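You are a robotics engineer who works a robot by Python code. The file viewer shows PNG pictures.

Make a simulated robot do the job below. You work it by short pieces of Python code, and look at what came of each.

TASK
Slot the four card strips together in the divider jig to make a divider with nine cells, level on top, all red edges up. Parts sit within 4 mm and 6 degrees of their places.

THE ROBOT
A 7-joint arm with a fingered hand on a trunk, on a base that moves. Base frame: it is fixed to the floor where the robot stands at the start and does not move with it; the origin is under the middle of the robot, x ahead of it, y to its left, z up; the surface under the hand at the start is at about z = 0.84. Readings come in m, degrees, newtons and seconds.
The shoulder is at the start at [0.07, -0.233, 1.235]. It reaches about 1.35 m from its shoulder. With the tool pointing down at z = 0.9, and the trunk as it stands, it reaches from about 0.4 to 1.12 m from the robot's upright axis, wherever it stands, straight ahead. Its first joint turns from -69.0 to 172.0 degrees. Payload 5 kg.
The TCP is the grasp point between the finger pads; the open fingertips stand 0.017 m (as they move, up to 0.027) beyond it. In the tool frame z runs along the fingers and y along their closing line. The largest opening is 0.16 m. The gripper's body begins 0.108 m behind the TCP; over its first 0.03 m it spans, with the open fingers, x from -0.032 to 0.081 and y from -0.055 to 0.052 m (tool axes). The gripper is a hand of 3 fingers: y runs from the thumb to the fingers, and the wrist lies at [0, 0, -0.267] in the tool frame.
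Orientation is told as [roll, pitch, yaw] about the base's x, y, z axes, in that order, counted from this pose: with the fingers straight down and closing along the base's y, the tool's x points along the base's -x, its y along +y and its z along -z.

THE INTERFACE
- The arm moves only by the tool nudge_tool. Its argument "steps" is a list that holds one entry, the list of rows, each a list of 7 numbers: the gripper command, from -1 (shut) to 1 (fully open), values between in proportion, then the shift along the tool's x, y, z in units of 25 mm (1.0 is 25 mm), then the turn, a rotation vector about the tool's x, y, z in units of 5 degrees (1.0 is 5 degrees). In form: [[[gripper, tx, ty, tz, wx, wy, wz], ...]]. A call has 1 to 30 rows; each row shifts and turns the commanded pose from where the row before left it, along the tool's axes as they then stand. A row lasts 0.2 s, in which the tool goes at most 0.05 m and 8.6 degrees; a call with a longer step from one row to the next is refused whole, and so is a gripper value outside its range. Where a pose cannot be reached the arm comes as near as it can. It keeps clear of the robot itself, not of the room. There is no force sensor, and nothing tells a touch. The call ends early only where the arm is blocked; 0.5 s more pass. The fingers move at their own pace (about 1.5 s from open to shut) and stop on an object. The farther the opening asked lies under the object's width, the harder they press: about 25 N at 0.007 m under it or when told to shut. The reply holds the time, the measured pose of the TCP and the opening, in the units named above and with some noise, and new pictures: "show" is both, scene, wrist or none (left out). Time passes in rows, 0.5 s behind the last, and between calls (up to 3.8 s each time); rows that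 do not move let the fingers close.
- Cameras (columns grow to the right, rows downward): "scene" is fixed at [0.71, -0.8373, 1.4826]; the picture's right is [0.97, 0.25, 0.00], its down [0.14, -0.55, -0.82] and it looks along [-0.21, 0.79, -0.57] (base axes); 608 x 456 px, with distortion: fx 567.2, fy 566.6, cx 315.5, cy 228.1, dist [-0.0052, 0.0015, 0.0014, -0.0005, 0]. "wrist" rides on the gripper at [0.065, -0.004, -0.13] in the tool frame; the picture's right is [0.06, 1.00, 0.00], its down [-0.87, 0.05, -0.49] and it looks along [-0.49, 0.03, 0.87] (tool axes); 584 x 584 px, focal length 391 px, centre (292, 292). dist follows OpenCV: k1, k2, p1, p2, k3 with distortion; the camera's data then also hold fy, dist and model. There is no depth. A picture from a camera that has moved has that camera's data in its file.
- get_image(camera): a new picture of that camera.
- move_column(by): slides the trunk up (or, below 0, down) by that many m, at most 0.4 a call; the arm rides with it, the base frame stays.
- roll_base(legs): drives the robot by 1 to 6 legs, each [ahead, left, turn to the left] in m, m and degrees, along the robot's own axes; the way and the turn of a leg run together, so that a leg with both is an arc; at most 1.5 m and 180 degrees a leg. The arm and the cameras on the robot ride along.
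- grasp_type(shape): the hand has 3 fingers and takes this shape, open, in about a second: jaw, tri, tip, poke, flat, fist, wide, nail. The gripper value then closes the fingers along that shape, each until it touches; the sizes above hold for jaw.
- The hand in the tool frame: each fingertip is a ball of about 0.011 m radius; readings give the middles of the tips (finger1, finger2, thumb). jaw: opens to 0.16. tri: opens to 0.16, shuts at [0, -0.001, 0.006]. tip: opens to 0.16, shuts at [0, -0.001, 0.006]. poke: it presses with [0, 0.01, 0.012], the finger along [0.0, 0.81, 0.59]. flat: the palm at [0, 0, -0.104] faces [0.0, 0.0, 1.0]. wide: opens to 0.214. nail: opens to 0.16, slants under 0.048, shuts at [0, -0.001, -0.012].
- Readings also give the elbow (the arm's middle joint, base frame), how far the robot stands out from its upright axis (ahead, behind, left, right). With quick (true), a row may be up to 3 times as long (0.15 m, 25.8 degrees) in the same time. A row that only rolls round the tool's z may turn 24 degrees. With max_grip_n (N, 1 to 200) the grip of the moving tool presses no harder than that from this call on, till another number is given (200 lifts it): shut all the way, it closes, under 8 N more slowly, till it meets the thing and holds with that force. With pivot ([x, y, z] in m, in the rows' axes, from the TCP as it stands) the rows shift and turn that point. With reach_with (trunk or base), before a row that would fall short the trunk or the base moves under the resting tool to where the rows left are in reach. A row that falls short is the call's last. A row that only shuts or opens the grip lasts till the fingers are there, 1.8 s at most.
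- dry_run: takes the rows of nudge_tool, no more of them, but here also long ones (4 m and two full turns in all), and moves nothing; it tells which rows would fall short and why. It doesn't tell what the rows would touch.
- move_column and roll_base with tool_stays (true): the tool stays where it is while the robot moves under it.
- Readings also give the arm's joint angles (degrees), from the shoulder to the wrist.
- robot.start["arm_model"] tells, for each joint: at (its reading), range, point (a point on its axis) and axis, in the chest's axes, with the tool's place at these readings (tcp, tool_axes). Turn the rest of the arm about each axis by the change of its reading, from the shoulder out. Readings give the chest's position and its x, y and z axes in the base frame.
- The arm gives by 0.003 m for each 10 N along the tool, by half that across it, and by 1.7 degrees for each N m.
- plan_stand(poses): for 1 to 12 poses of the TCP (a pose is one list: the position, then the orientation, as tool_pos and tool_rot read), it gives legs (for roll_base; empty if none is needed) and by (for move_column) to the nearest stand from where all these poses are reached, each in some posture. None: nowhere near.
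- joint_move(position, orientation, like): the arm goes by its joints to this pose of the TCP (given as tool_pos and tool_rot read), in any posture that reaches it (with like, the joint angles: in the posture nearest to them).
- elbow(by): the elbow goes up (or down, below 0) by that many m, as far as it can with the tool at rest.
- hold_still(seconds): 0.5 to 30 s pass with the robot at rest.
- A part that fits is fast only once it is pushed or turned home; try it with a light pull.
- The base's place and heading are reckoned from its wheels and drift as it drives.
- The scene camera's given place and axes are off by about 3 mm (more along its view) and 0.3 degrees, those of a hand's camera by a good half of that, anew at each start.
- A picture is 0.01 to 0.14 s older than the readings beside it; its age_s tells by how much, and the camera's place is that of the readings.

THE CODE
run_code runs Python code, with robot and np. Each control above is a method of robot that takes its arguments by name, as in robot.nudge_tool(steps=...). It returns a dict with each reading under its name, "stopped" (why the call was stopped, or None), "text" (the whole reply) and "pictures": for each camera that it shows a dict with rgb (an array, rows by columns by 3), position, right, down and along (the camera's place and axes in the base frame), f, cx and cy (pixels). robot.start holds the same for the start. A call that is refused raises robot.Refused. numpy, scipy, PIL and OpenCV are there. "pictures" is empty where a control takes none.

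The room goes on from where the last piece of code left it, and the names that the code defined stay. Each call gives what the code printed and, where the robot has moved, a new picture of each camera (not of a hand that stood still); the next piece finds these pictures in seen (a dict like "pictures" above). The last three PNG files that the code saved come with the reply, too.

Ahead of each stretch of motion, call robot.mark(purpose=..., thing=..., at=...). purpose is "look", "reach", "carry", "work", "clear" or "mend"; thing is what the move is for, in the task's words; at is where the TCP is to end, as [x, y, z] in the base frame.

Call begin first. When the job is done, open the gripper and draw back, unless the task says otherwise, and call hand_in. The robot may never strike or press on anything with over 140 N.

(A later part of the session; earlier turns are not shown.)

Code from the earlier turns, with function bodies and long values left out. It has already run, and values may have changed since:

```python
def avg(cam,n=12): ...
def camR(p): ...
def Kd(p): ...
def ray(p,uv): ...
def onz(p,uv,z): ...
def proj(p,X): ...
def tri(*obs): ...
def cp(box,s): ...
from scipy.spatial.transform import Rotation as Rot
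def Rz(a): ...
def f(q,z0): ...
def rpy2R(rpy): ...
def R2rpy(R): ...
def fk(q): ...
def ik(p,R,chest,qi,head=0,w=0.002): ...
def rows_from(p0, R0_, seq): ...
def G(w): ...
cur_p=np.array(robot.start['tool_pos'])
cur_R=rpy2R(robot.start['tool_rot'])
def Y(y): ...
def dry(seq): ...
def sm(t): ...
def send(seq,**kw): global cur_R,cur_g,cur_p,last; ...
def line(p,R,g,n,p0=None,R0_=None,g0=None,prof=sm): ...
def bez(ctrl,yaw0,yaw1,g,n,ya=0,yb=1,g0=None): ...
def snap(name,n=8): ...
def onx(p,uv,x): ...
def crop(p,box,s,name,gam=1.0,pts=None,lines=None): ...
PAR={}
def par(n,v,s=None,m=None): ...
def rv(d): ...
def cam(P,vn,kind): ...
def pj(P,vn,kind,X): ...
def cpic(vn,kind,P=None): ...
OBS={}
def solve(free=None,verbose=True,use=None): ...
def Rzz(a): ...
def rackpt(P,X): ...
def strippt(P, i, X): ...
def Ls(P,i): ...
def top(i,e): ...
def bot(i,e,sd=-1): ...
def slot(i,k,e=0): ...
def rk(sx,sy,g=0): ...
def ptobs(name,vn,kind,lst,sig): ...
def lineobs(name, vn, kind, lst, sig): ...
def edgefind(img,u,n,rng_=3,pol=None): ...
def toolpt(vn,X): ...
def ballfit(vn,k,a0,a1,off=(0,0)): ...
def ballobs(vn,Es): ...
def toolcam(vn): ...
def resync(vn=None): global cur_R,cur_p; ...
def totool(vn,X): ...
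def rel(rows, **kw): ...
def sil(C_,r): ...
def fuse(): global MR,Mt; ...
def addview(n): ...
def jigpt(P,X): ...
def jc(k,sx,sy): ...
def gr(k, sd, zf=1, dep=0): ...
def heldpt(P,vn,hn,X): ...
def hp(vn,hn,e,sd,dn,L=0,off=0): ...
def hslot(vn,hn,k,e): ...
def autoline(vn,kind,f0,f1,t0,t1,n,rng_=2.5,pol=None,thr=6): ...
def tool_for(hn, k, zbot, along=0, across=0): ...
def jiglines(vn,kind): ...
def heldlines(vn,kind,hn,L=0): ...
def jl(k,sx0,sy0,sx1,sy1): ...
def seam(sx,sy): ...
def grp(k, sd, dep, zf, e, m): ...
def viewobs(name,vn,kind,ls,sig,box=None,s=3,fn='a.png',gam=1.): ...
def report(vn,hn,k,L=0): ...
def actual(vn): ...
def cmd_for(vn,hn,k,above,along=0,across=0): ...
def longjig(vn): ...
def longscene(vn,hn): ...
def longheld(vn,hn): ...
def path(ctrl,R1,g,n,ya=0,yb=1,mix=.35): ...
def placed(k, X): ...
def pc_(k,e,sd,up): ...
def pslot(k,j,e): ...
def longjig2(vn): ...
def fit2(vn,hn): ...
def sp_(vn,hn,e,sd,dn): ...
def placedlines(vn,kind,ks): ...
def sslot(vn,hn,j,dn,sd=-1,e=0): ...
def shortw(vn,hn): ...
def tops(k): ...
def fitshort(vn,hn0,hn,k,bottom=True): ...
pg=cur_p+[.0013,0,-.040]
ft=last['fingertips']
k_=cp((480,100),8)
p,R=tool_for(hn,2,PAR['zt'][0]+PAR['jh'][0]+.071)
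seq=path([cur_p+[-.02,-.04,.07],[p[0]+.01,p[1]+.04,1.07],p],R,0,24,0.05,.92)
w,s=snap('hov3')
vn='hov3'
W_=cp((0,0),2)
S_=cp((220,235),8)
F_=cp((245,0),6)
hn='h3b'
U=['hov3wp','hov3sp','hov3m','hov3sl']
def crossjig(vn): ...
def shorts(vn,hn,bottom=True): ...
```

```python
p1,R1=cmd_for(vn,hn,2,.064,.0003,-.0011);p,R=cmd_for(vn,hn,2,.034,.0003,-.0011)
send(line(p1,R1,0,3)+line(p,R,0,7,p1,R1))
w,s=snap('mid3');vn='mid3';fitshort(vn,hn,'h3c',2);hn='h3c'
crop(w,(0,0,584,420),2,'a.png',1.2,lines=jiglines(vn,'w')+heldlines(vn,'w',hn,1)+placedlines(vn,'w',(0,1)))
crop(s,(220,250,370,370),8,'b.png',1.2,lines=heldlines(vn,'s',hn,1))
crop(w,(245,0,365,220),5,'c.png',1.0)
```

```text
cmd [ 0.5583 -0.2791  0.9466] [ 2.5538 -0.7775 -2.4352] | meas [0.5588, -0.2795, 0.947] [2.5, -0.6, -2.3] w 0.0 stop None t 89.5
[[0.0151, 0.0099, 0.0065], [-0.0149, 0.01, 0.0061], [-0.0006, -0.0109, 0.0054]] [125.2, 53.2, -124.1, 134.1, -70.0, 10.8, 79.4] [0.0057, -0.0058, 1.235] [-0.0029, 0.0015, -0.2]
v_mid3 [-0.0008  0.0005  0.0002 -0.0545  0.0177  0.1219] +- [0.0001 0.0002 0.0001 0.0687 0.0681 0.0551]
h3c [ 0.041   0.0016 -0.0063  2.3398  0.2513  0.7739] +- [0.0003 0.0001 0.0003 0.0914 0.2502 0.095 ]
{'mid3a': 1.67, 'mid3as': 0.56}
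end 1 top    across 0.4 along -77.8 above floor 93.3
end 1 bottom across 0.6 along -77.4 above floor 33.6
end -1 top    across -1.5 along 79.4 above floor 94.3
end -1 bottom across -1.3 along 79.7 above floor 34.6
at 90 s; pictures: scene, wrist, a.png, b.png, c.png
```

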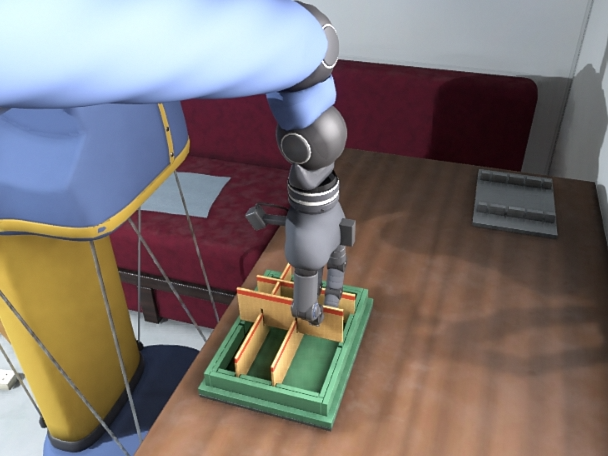

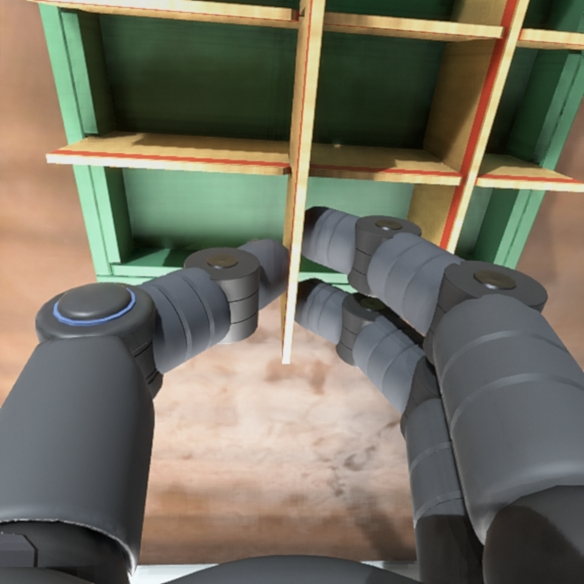

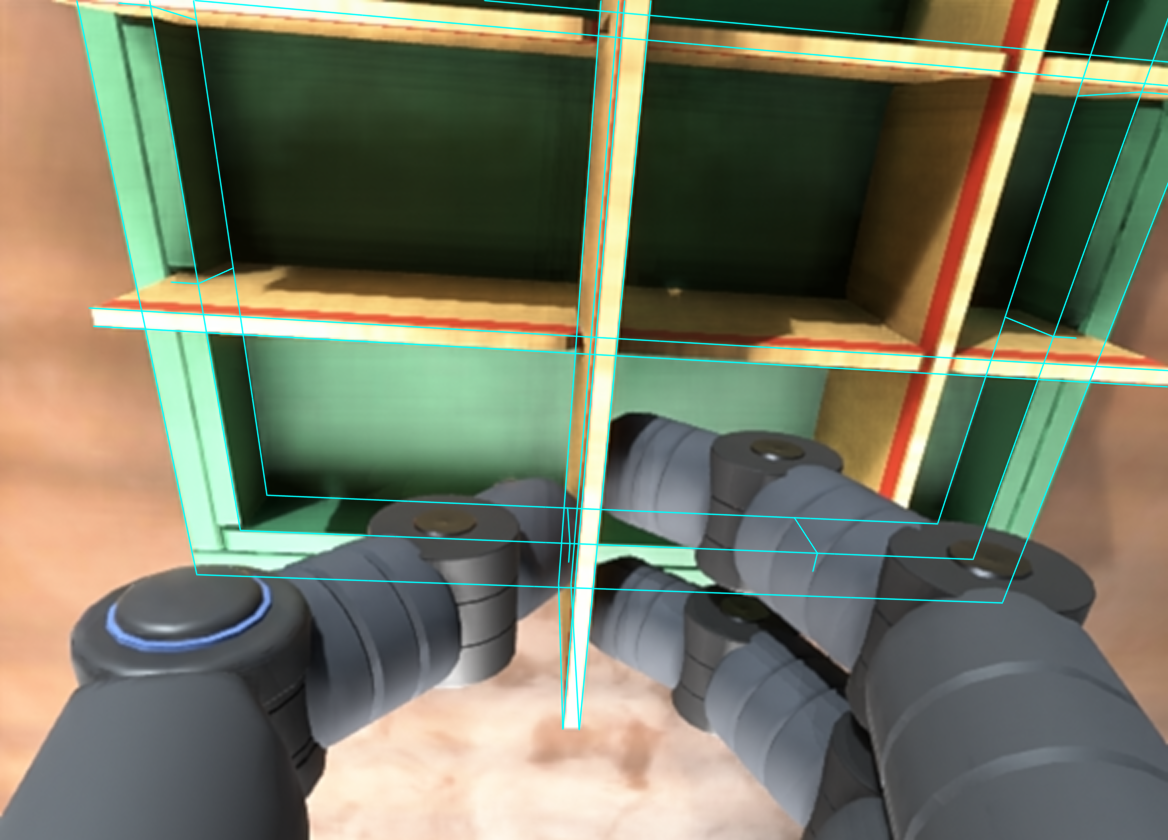

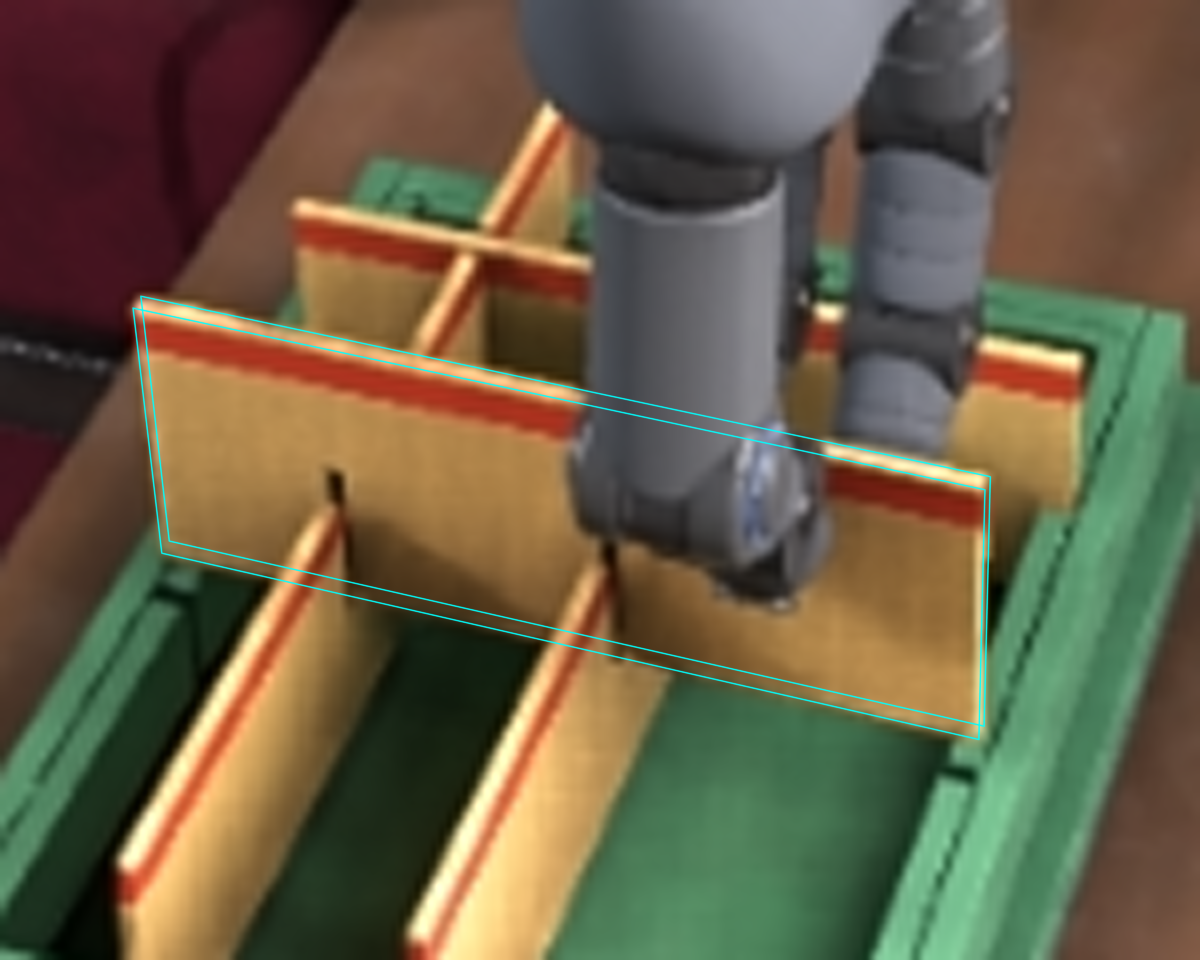

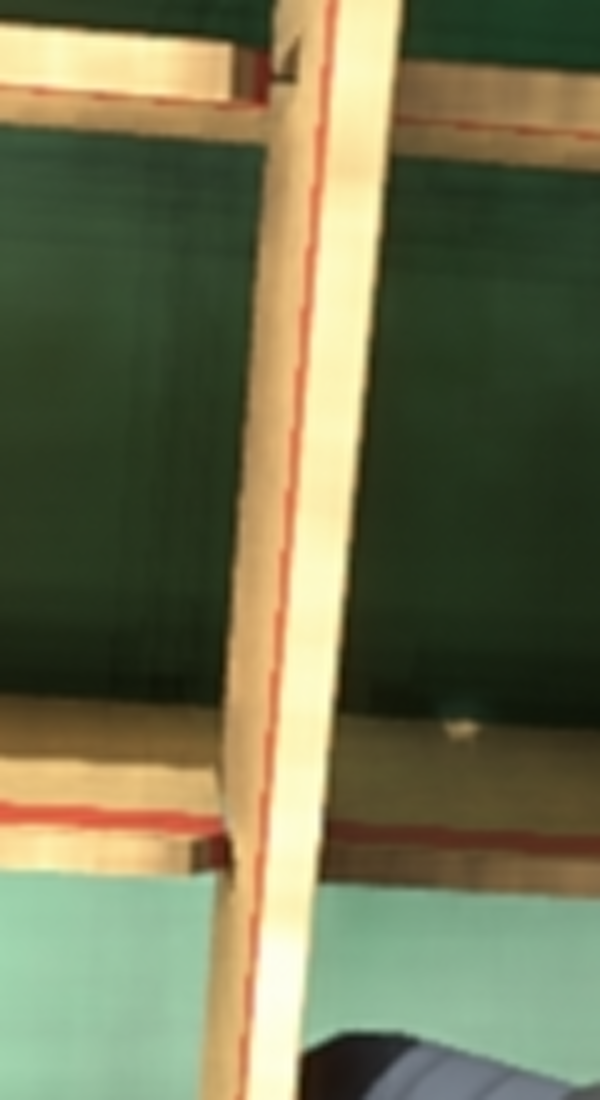

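```python
p1,R1=cmd_for(vn,hn,2,.033,.0001,-.0008);p,R=cmd_for(vn,hn,2,.016,.0001,-.0005)
send(line(p1,R1,0,2)+line(p,R,0,6,p1,R1))
w,s=snap('in3');vn='in3';fitshort(vn,hn,'h3d',2,False);hn='h3d'
crop(w,(0,0,584,420),2,'a.png',1.2,lines=jiglines(vn,'w')+heldlines(vn,'w',hn,1)+placedlines(vn,'w',(0,1)))
crop(s,(220,250,370,370),8,'b.png',1.2)
```

```text
cmd [ 0.5576 -0.2786  0.9283] [ 2.3949 -0.4073 -1.7334] | meas [0.5571, -0.2794, 0.928] [2.7, -0.5, -1.9] w 0.0 stop None t 91.4
[[0.0151, 0.0099, 0.0065], [-0.0149, 0.01, 0.0061], [-0.0006, -0.0109, 0.0054]] [123.6, 53.0, -125.2, 134.1, -68.7, 8.7, 78.7] [0.0041, -0.0057, 1.2369] [-0.0029, 0.0015, -0.2]
v_in3 [-0.0003  0.0003  0.0003 -0.0054  0.1236  0.0898] +- [0.0001 0.0002 0.0001 0.0695 0.0701 0.0557]
h3d [ 0.041   0.0011 -0.0063  1.1809 -0.6465  0.4696] +- [0.0004 0.0001 0.0004 0.0972 0.3276 0.0945]
{'in3a': 1.65, 'in3as': 0.32}
end 1 top    across -1.4 along -79.0 above floor 73.8
end 1 bottom across 0.1 along -77.9 above floor 14.0
end -1 top    across -1.6 along 78.1 above floor 76.8
end -1 bottom across -0.1 along 79.3 above floor 17.1
at 91 s; pictures: scene, wrist, a.png, b.png
```

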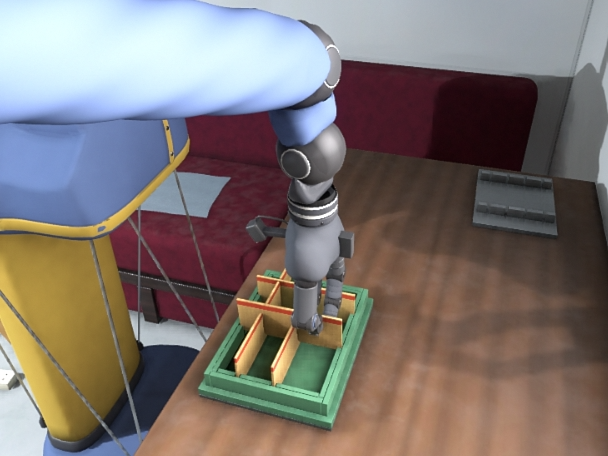

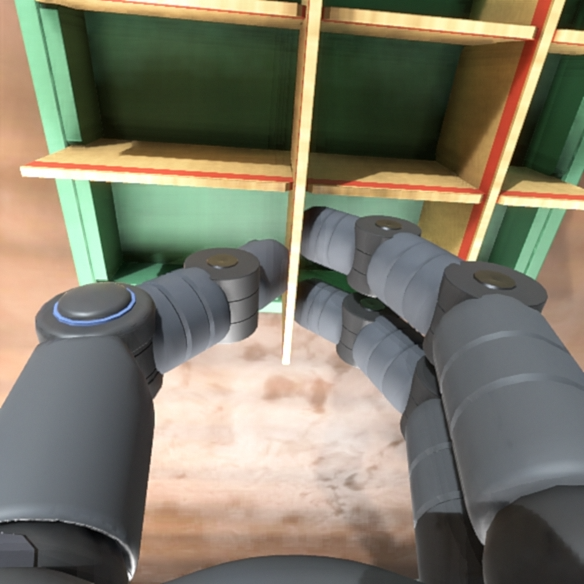

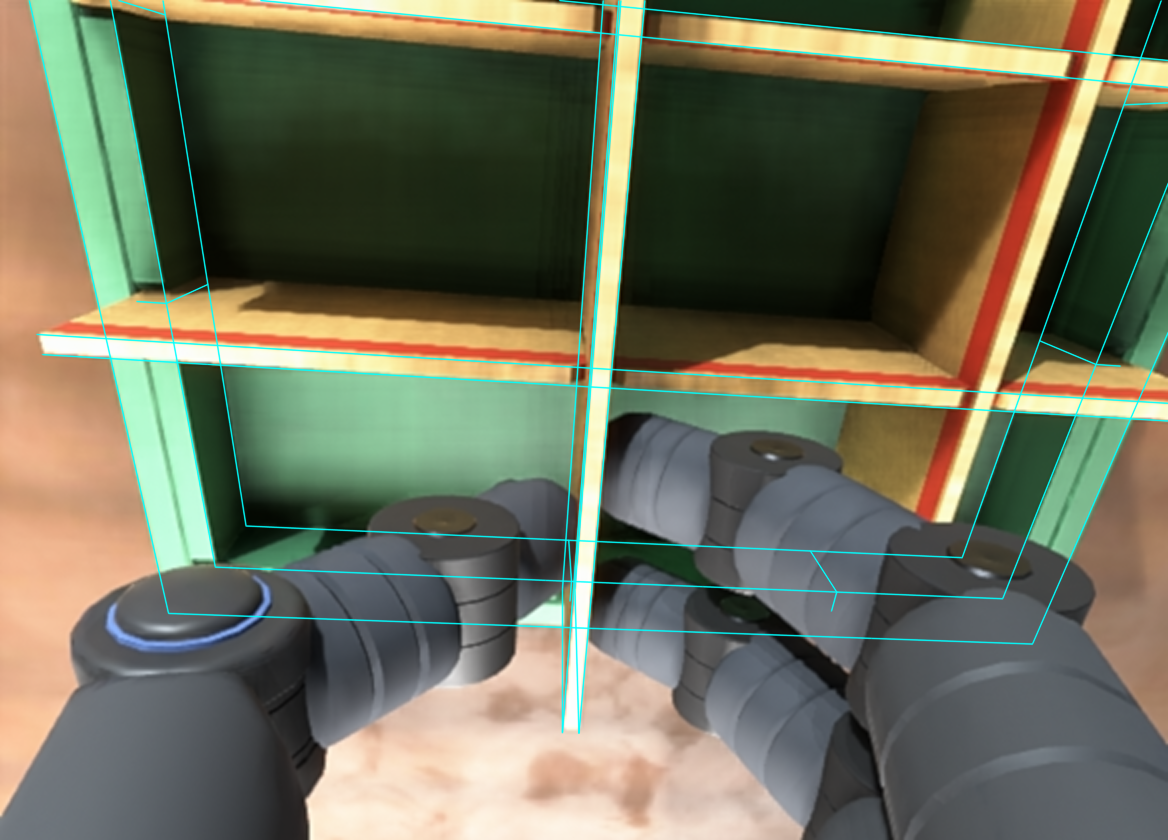

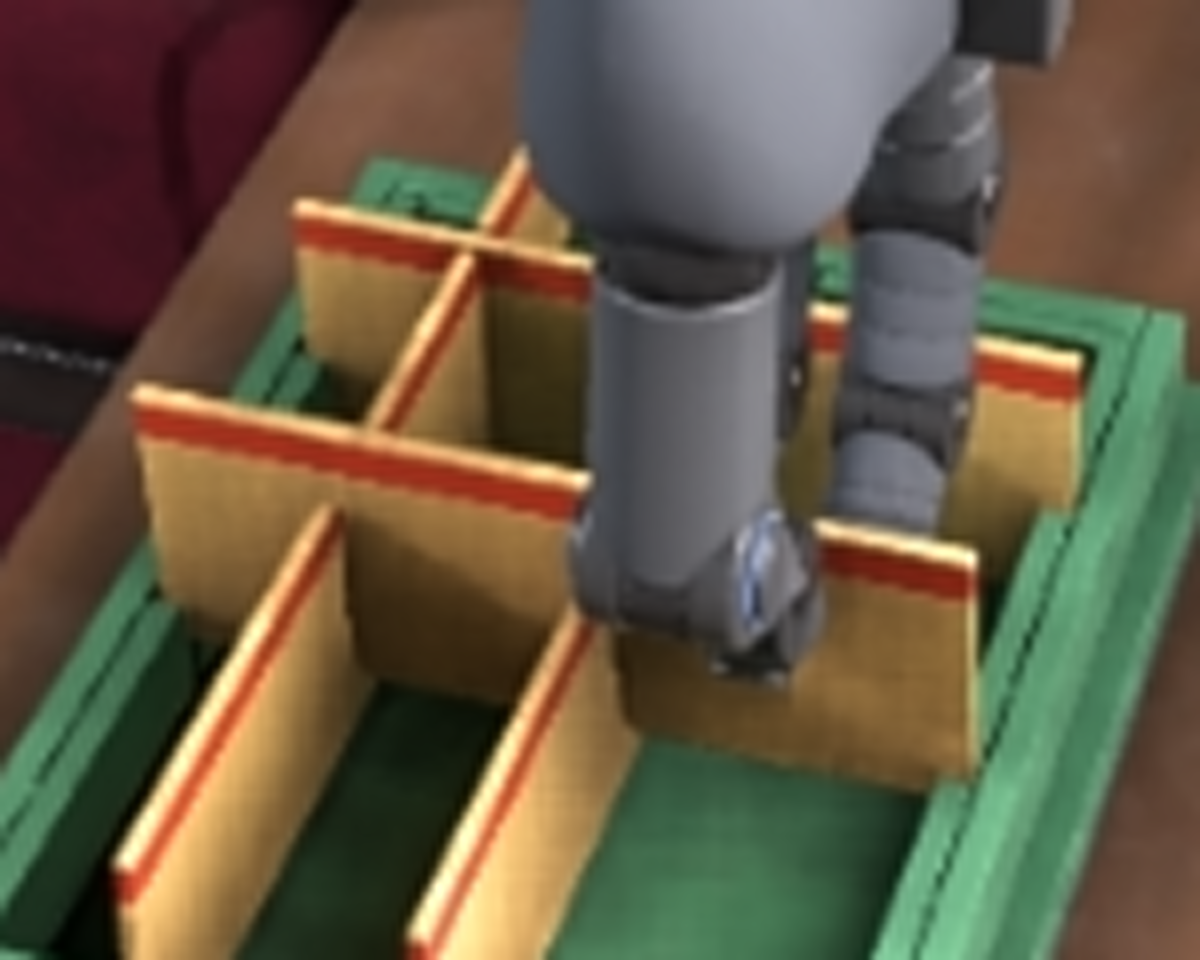

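```python
p,R=cmd_for(vn,hn,2,-.001,0,-.0003)
Rh=Rot.from_rotvec(.6*Rot.from_matrix(R@cur_R.T).as_rotvec()).as_matrix()@cur_R
send(line(p,Rh,0,6))
w,s=snap('seat3');vn='seat3';fitshort(vn,hn,'h3e',2,False);hn='h3e'
crop(w,(0,0,584,420),2,'a.png',1.2)
crop(s,(220,250,370,370),8,'b.png',1.2)
```

```text
cmd [ 0.558  -0.2775  0.911 ] [ 1.5365  0.2632 -1.7012] | meas [0.5591, -0.2782, 0.913] [1.5, 0.2, -1.8] w 0.0 stop None t 92.8
[[0.0151, 0.0099, 0.0065], [-0.0149, 0.01, 0.0061], [-0.0006, -0.0109, 0.0054]] [121.8, 51.7, -125.5, 133.4, -68.7, 7.6, 79.0] [0.0041, -0.0053, 1.237] [-0.0029, 0.0015, -0.2]
v_seat3 [-0.0007  0.0001 -0.0004 -0.0945 -0.0977  0.0762] +- [0.0001 0.0001 0.0001 0.0692 0.0687 0.0525]
h3e [ 0.0412  0.0015 -0.0069  1.956  -0.1694  0.6111] +- [0.0003 0.0001 0.0004 0.1006 0.3291 0.099 ]
{'seat3a': 1.17, 'seat3as': 0.34}
end 1 top    across 0.8 along -78.3 above floor 60.0
end 1 bottom across 0.2 along -78.2 above floor 0.2
end -1 top    across 0.4 along 78.9 above floor 60.2
end -1 bottom across -0.2 along 79.0 above floor 0.5
at 93 s; pictures: scene, wrist, a.png, b.png
```

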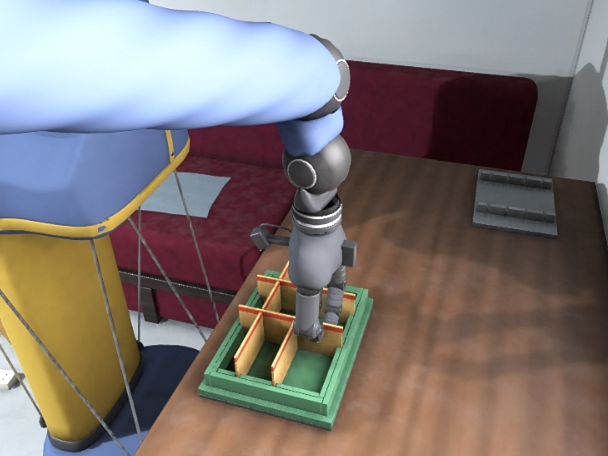

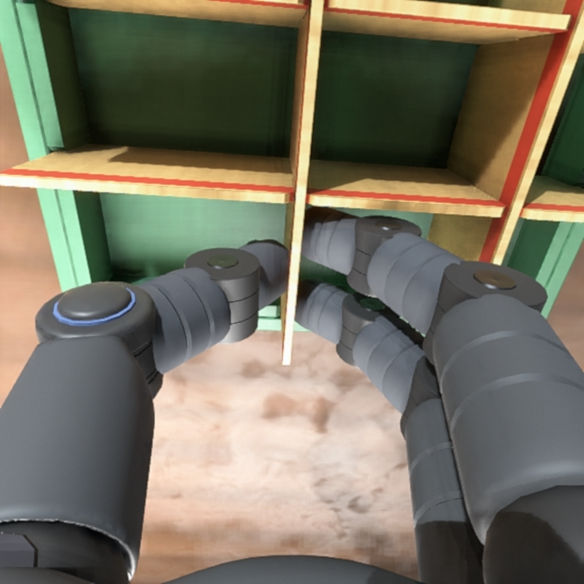

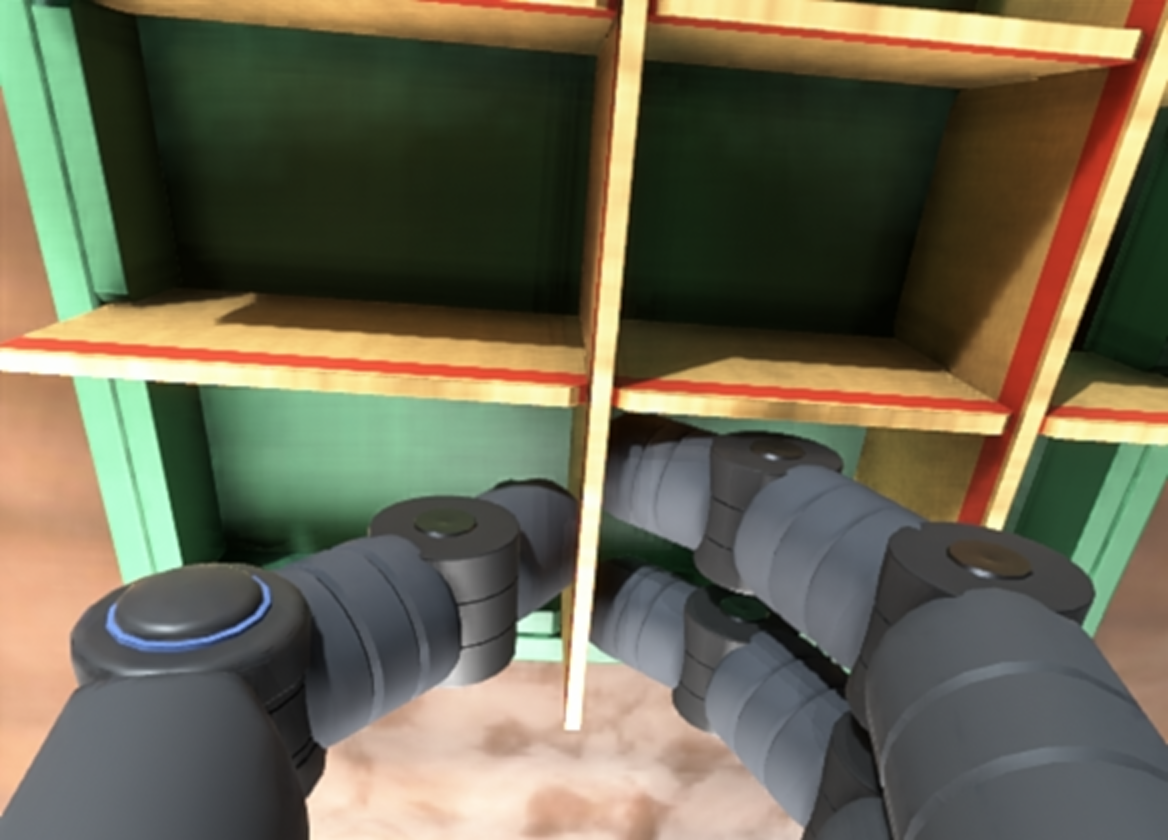

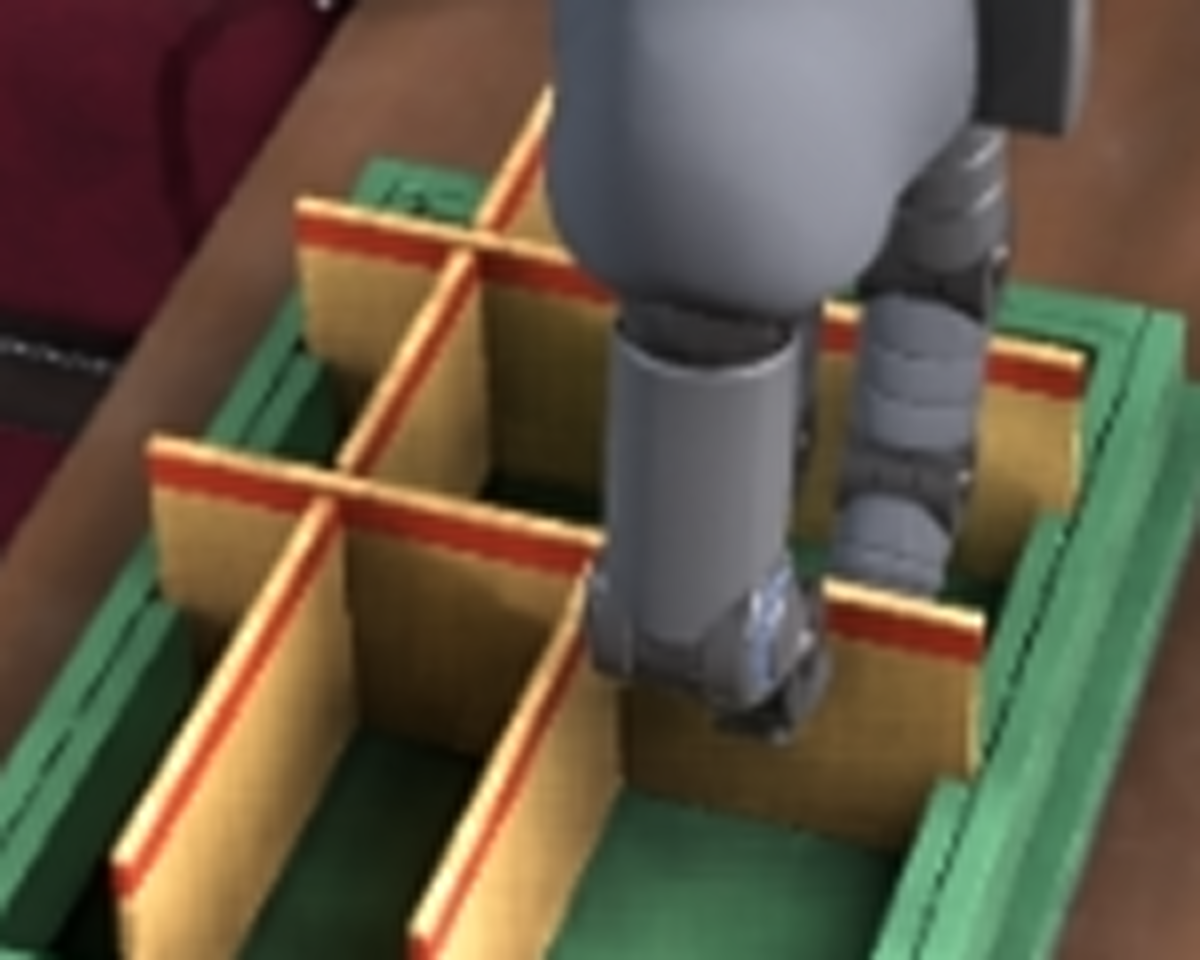

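```python
robot.mark(purpose='clear',thing='second short card strip',at=[.52,-.262,1.08])
p0=cur_p.copy();pa=p0+[0,0,.04]
seq=[(p0,cur_R,.016)]+line(pa,cur_R,.016,4,g0=.016,prof=lambda t:t**1.5)
seq+=line([.52,-.262,1.08],Y(-2),.16,9,pa,cur_R,.016,prof=lambda t:np.sin(t*np.pi/2))
send(seq)
w,s=snap('end',12);addview('end')
crop(w,(0,0,584,330),2,'a.png',1.1)
crop(s,(190,245,390,440),6,'b.png',1.1)
```

```text
cmd [ 0.52  -0.262  1.08 ] [ 0.  0. -2.] | meas [0.5199, -0.2621, 1.08] [-0.1, 0.2, -1.9] w 0.1591 stop None t 96.9
[[0.0155, 0.0887, 0.0071], [-0.0148, 0.089, 0.0074], [0.0003, -0.0907, 0.0046]] [139.4, 50.2, -120.2, 137.0, -75.0, 27.4, 84.0] [0.004, -0.0049, 1.236] [-0.0029, 0.0015, -0.2]
at 97 s; pictures: scene, wrist, a.png, b.png
```

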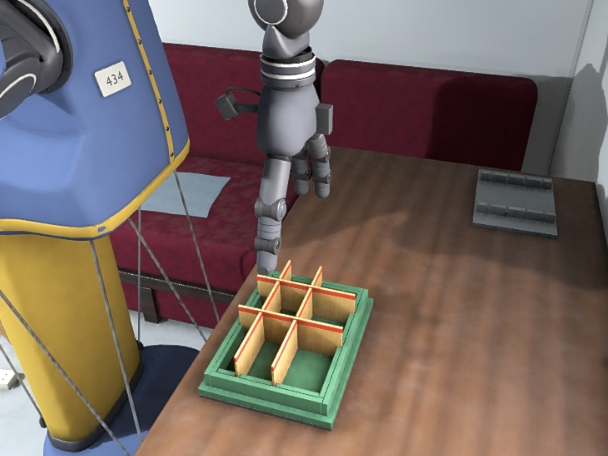

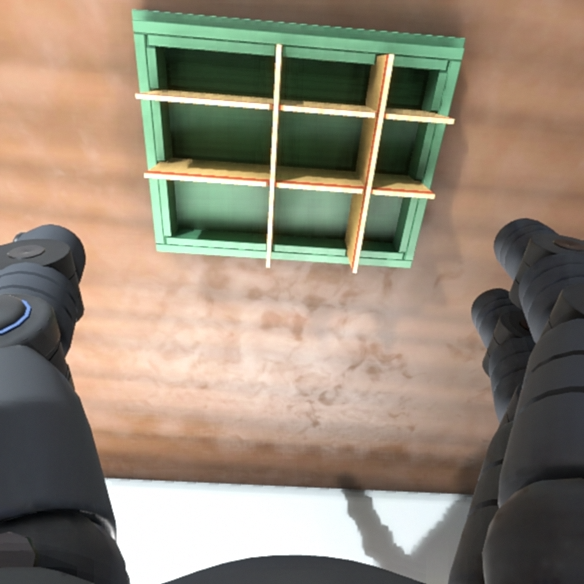

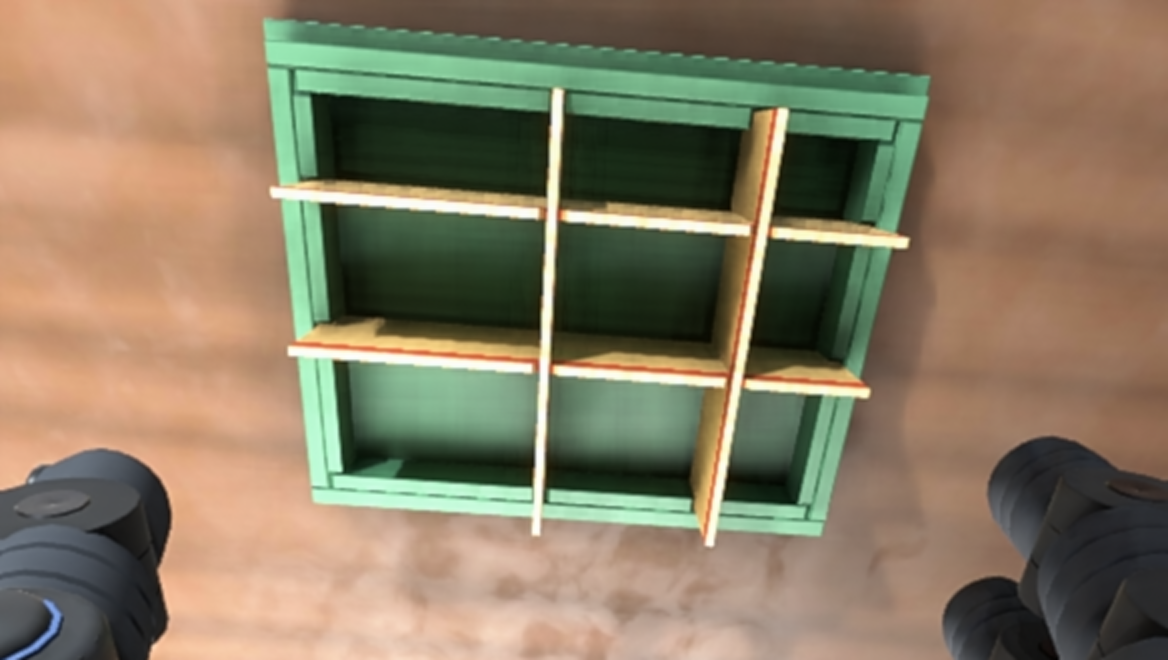

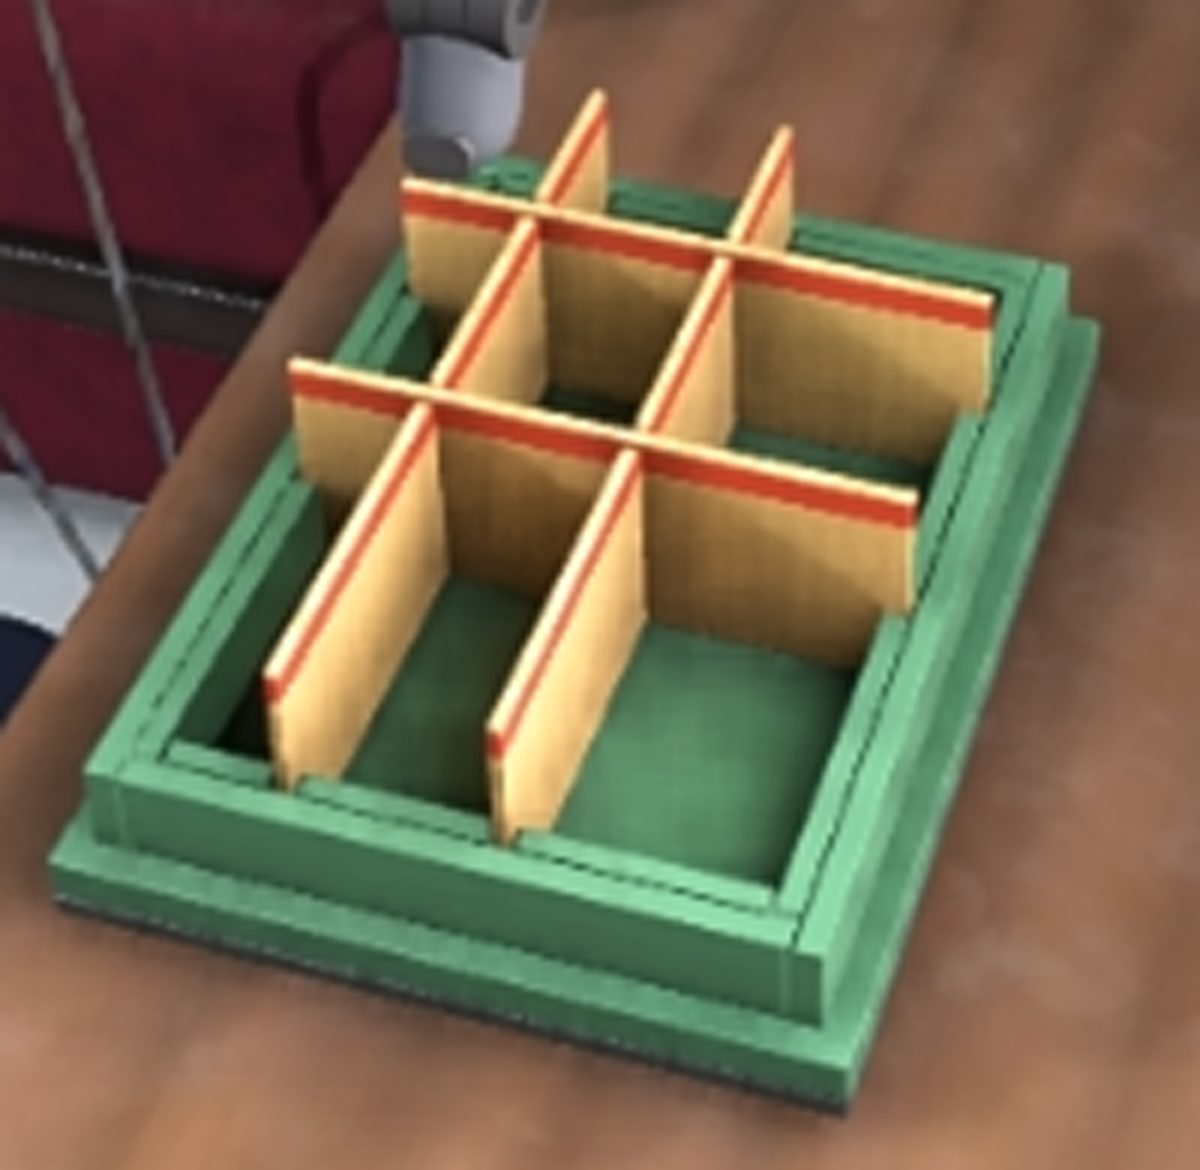

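```python
W_=cp((0,0),2);S_=cp((190,245),6)
ptobs('endj','end','w',[(jc('t',1,-1),W_(313,502)),(jc('t',1,1),W_(822,535)),(jc('t',-1,-1),W_(268,64)),(jc('t',-1,1),W_(923,120))],.5)
solve(free=['v_end'],use=['endj'])
pw,ps=cpic('end','w'),cpic('end','s')
E={'long A near':((271,192),(272,677)),'long A far':((909,243),(599,90)),'long B near':((289,350),(495,730)),'long B far':((869,394),(785,126)),'short near -x':((558,89),(291,363)),'short near +x':((536,535),(917,496)),'short far -x':((784,109),(403,183)),'short far +x':((709,546),(992,299))}
for k,(a1,a2) in E.items():
    X,e_=tri((pw,W_(*a1)),(ps,S_(*a2)));print(k,np.round((X-jigpt(PAR,[0,0,PAR['jh'][0]])[0])@Rzz(PAR['jig'][2])*1e3,1),round(e_[0]*1e3,1))
print('grooves',PAR['jg']*1e3,'height',PAR['dim'][2]*1e3)
```

```text
v_end [-0.0016  0.0001  0.0012  0.0116  0.1575  0.0036] +- [0.0004 0.0003 0.0004 0.0684 0.072  0.0704]
{'endj': 8.36}
long A near [ -43.2 -108.1   59.1] 1.3
long A far [-43.7 110.9  58.2] 0.6
long B near [   9. -108.   59.] 1.2
long B far [  9.2 109.8  58.9] 0.5
short near -x [-79.7 -13.5  58.8] 1.0
short near +x [ 77.9 -13.8  59.2] 1.1
short far -x [-79.9  59.7  57.6] 0.7
short far +x [78.  59.  58.4] 0.9
grooves [-41.9061   9.8463 -13.9228  56.9006] height 59.7573747298661
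at 97 s; pictures: none, as the robot has not moved
```

```python
print(OBS['endj'](PAR)*.5)
PAR['v_end'][:]=0;vn='end';A_=lambda *a:autoline(vn,'w',*a)
viewobs('enda',vn,'w',[A_(*jl('t',-1,1,1,1),.08,.2,3),A_(*jl('t',-1,1,1,1),.68,.95,5),A_(*jl('t',-1,-1,1,-1),.33,.48,3),A_(*jl('t',-1,-1,1,-1),.65,.95,5),A_(*jl('t',1,-1,1,1),.03,.38,5),A_(*jl('t',1,-1,1,1),.5,.68,3),A_(*jl('t',1,-1,1,1),.82,.97,3)],.5)
solve(free=['v_end'],use=['enda']);pw=cpic('end','w')
for k,(a1,a2) in E.items():
    X,e_=tri((pw,W_(*a1)),(ps,S_(*a2)));print(k,np.round((X-jigpt(PAR,[0,0,PAR['jh'][0]])[0])@Rzz(PAR['jig'][2])*1e3,1),round(e_[0]*1e3,1))
```

```text
[[ 0.9432  2.8778]
 [-1.3308  2.7458]
 [-0.5597 -7.9291]
 [ 0.9357 -7.5657]]
v_end [ 0.0004  0.     -0.      0.0066 -0.0558  0.0274] +- [0.0003 0.0003 0.0003 0.0653 0.0671 0.0592]
{'enda': 0.34}
long A near [ -41.8 -108.    59.5] 0.0
long A far [-42.1 108.9  60.4] 0.2
long B near [  10.2 -107.8   59.5] 0.1
long B far [ 10.3 108.1  60.9] 0.2
short near -x [-78.1 -14.   59.7] 0.2
short near +x [ 78.7 -14.1  60.3] 0.3
short far -x [-78.1  58.5  59.2] 0.4
short far +x [78.8 58.1 59.9] 0.2
at 97 s; pictures: none, as the robot has not moved
```

Request:
hand_in()

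```text
Handed in.
```

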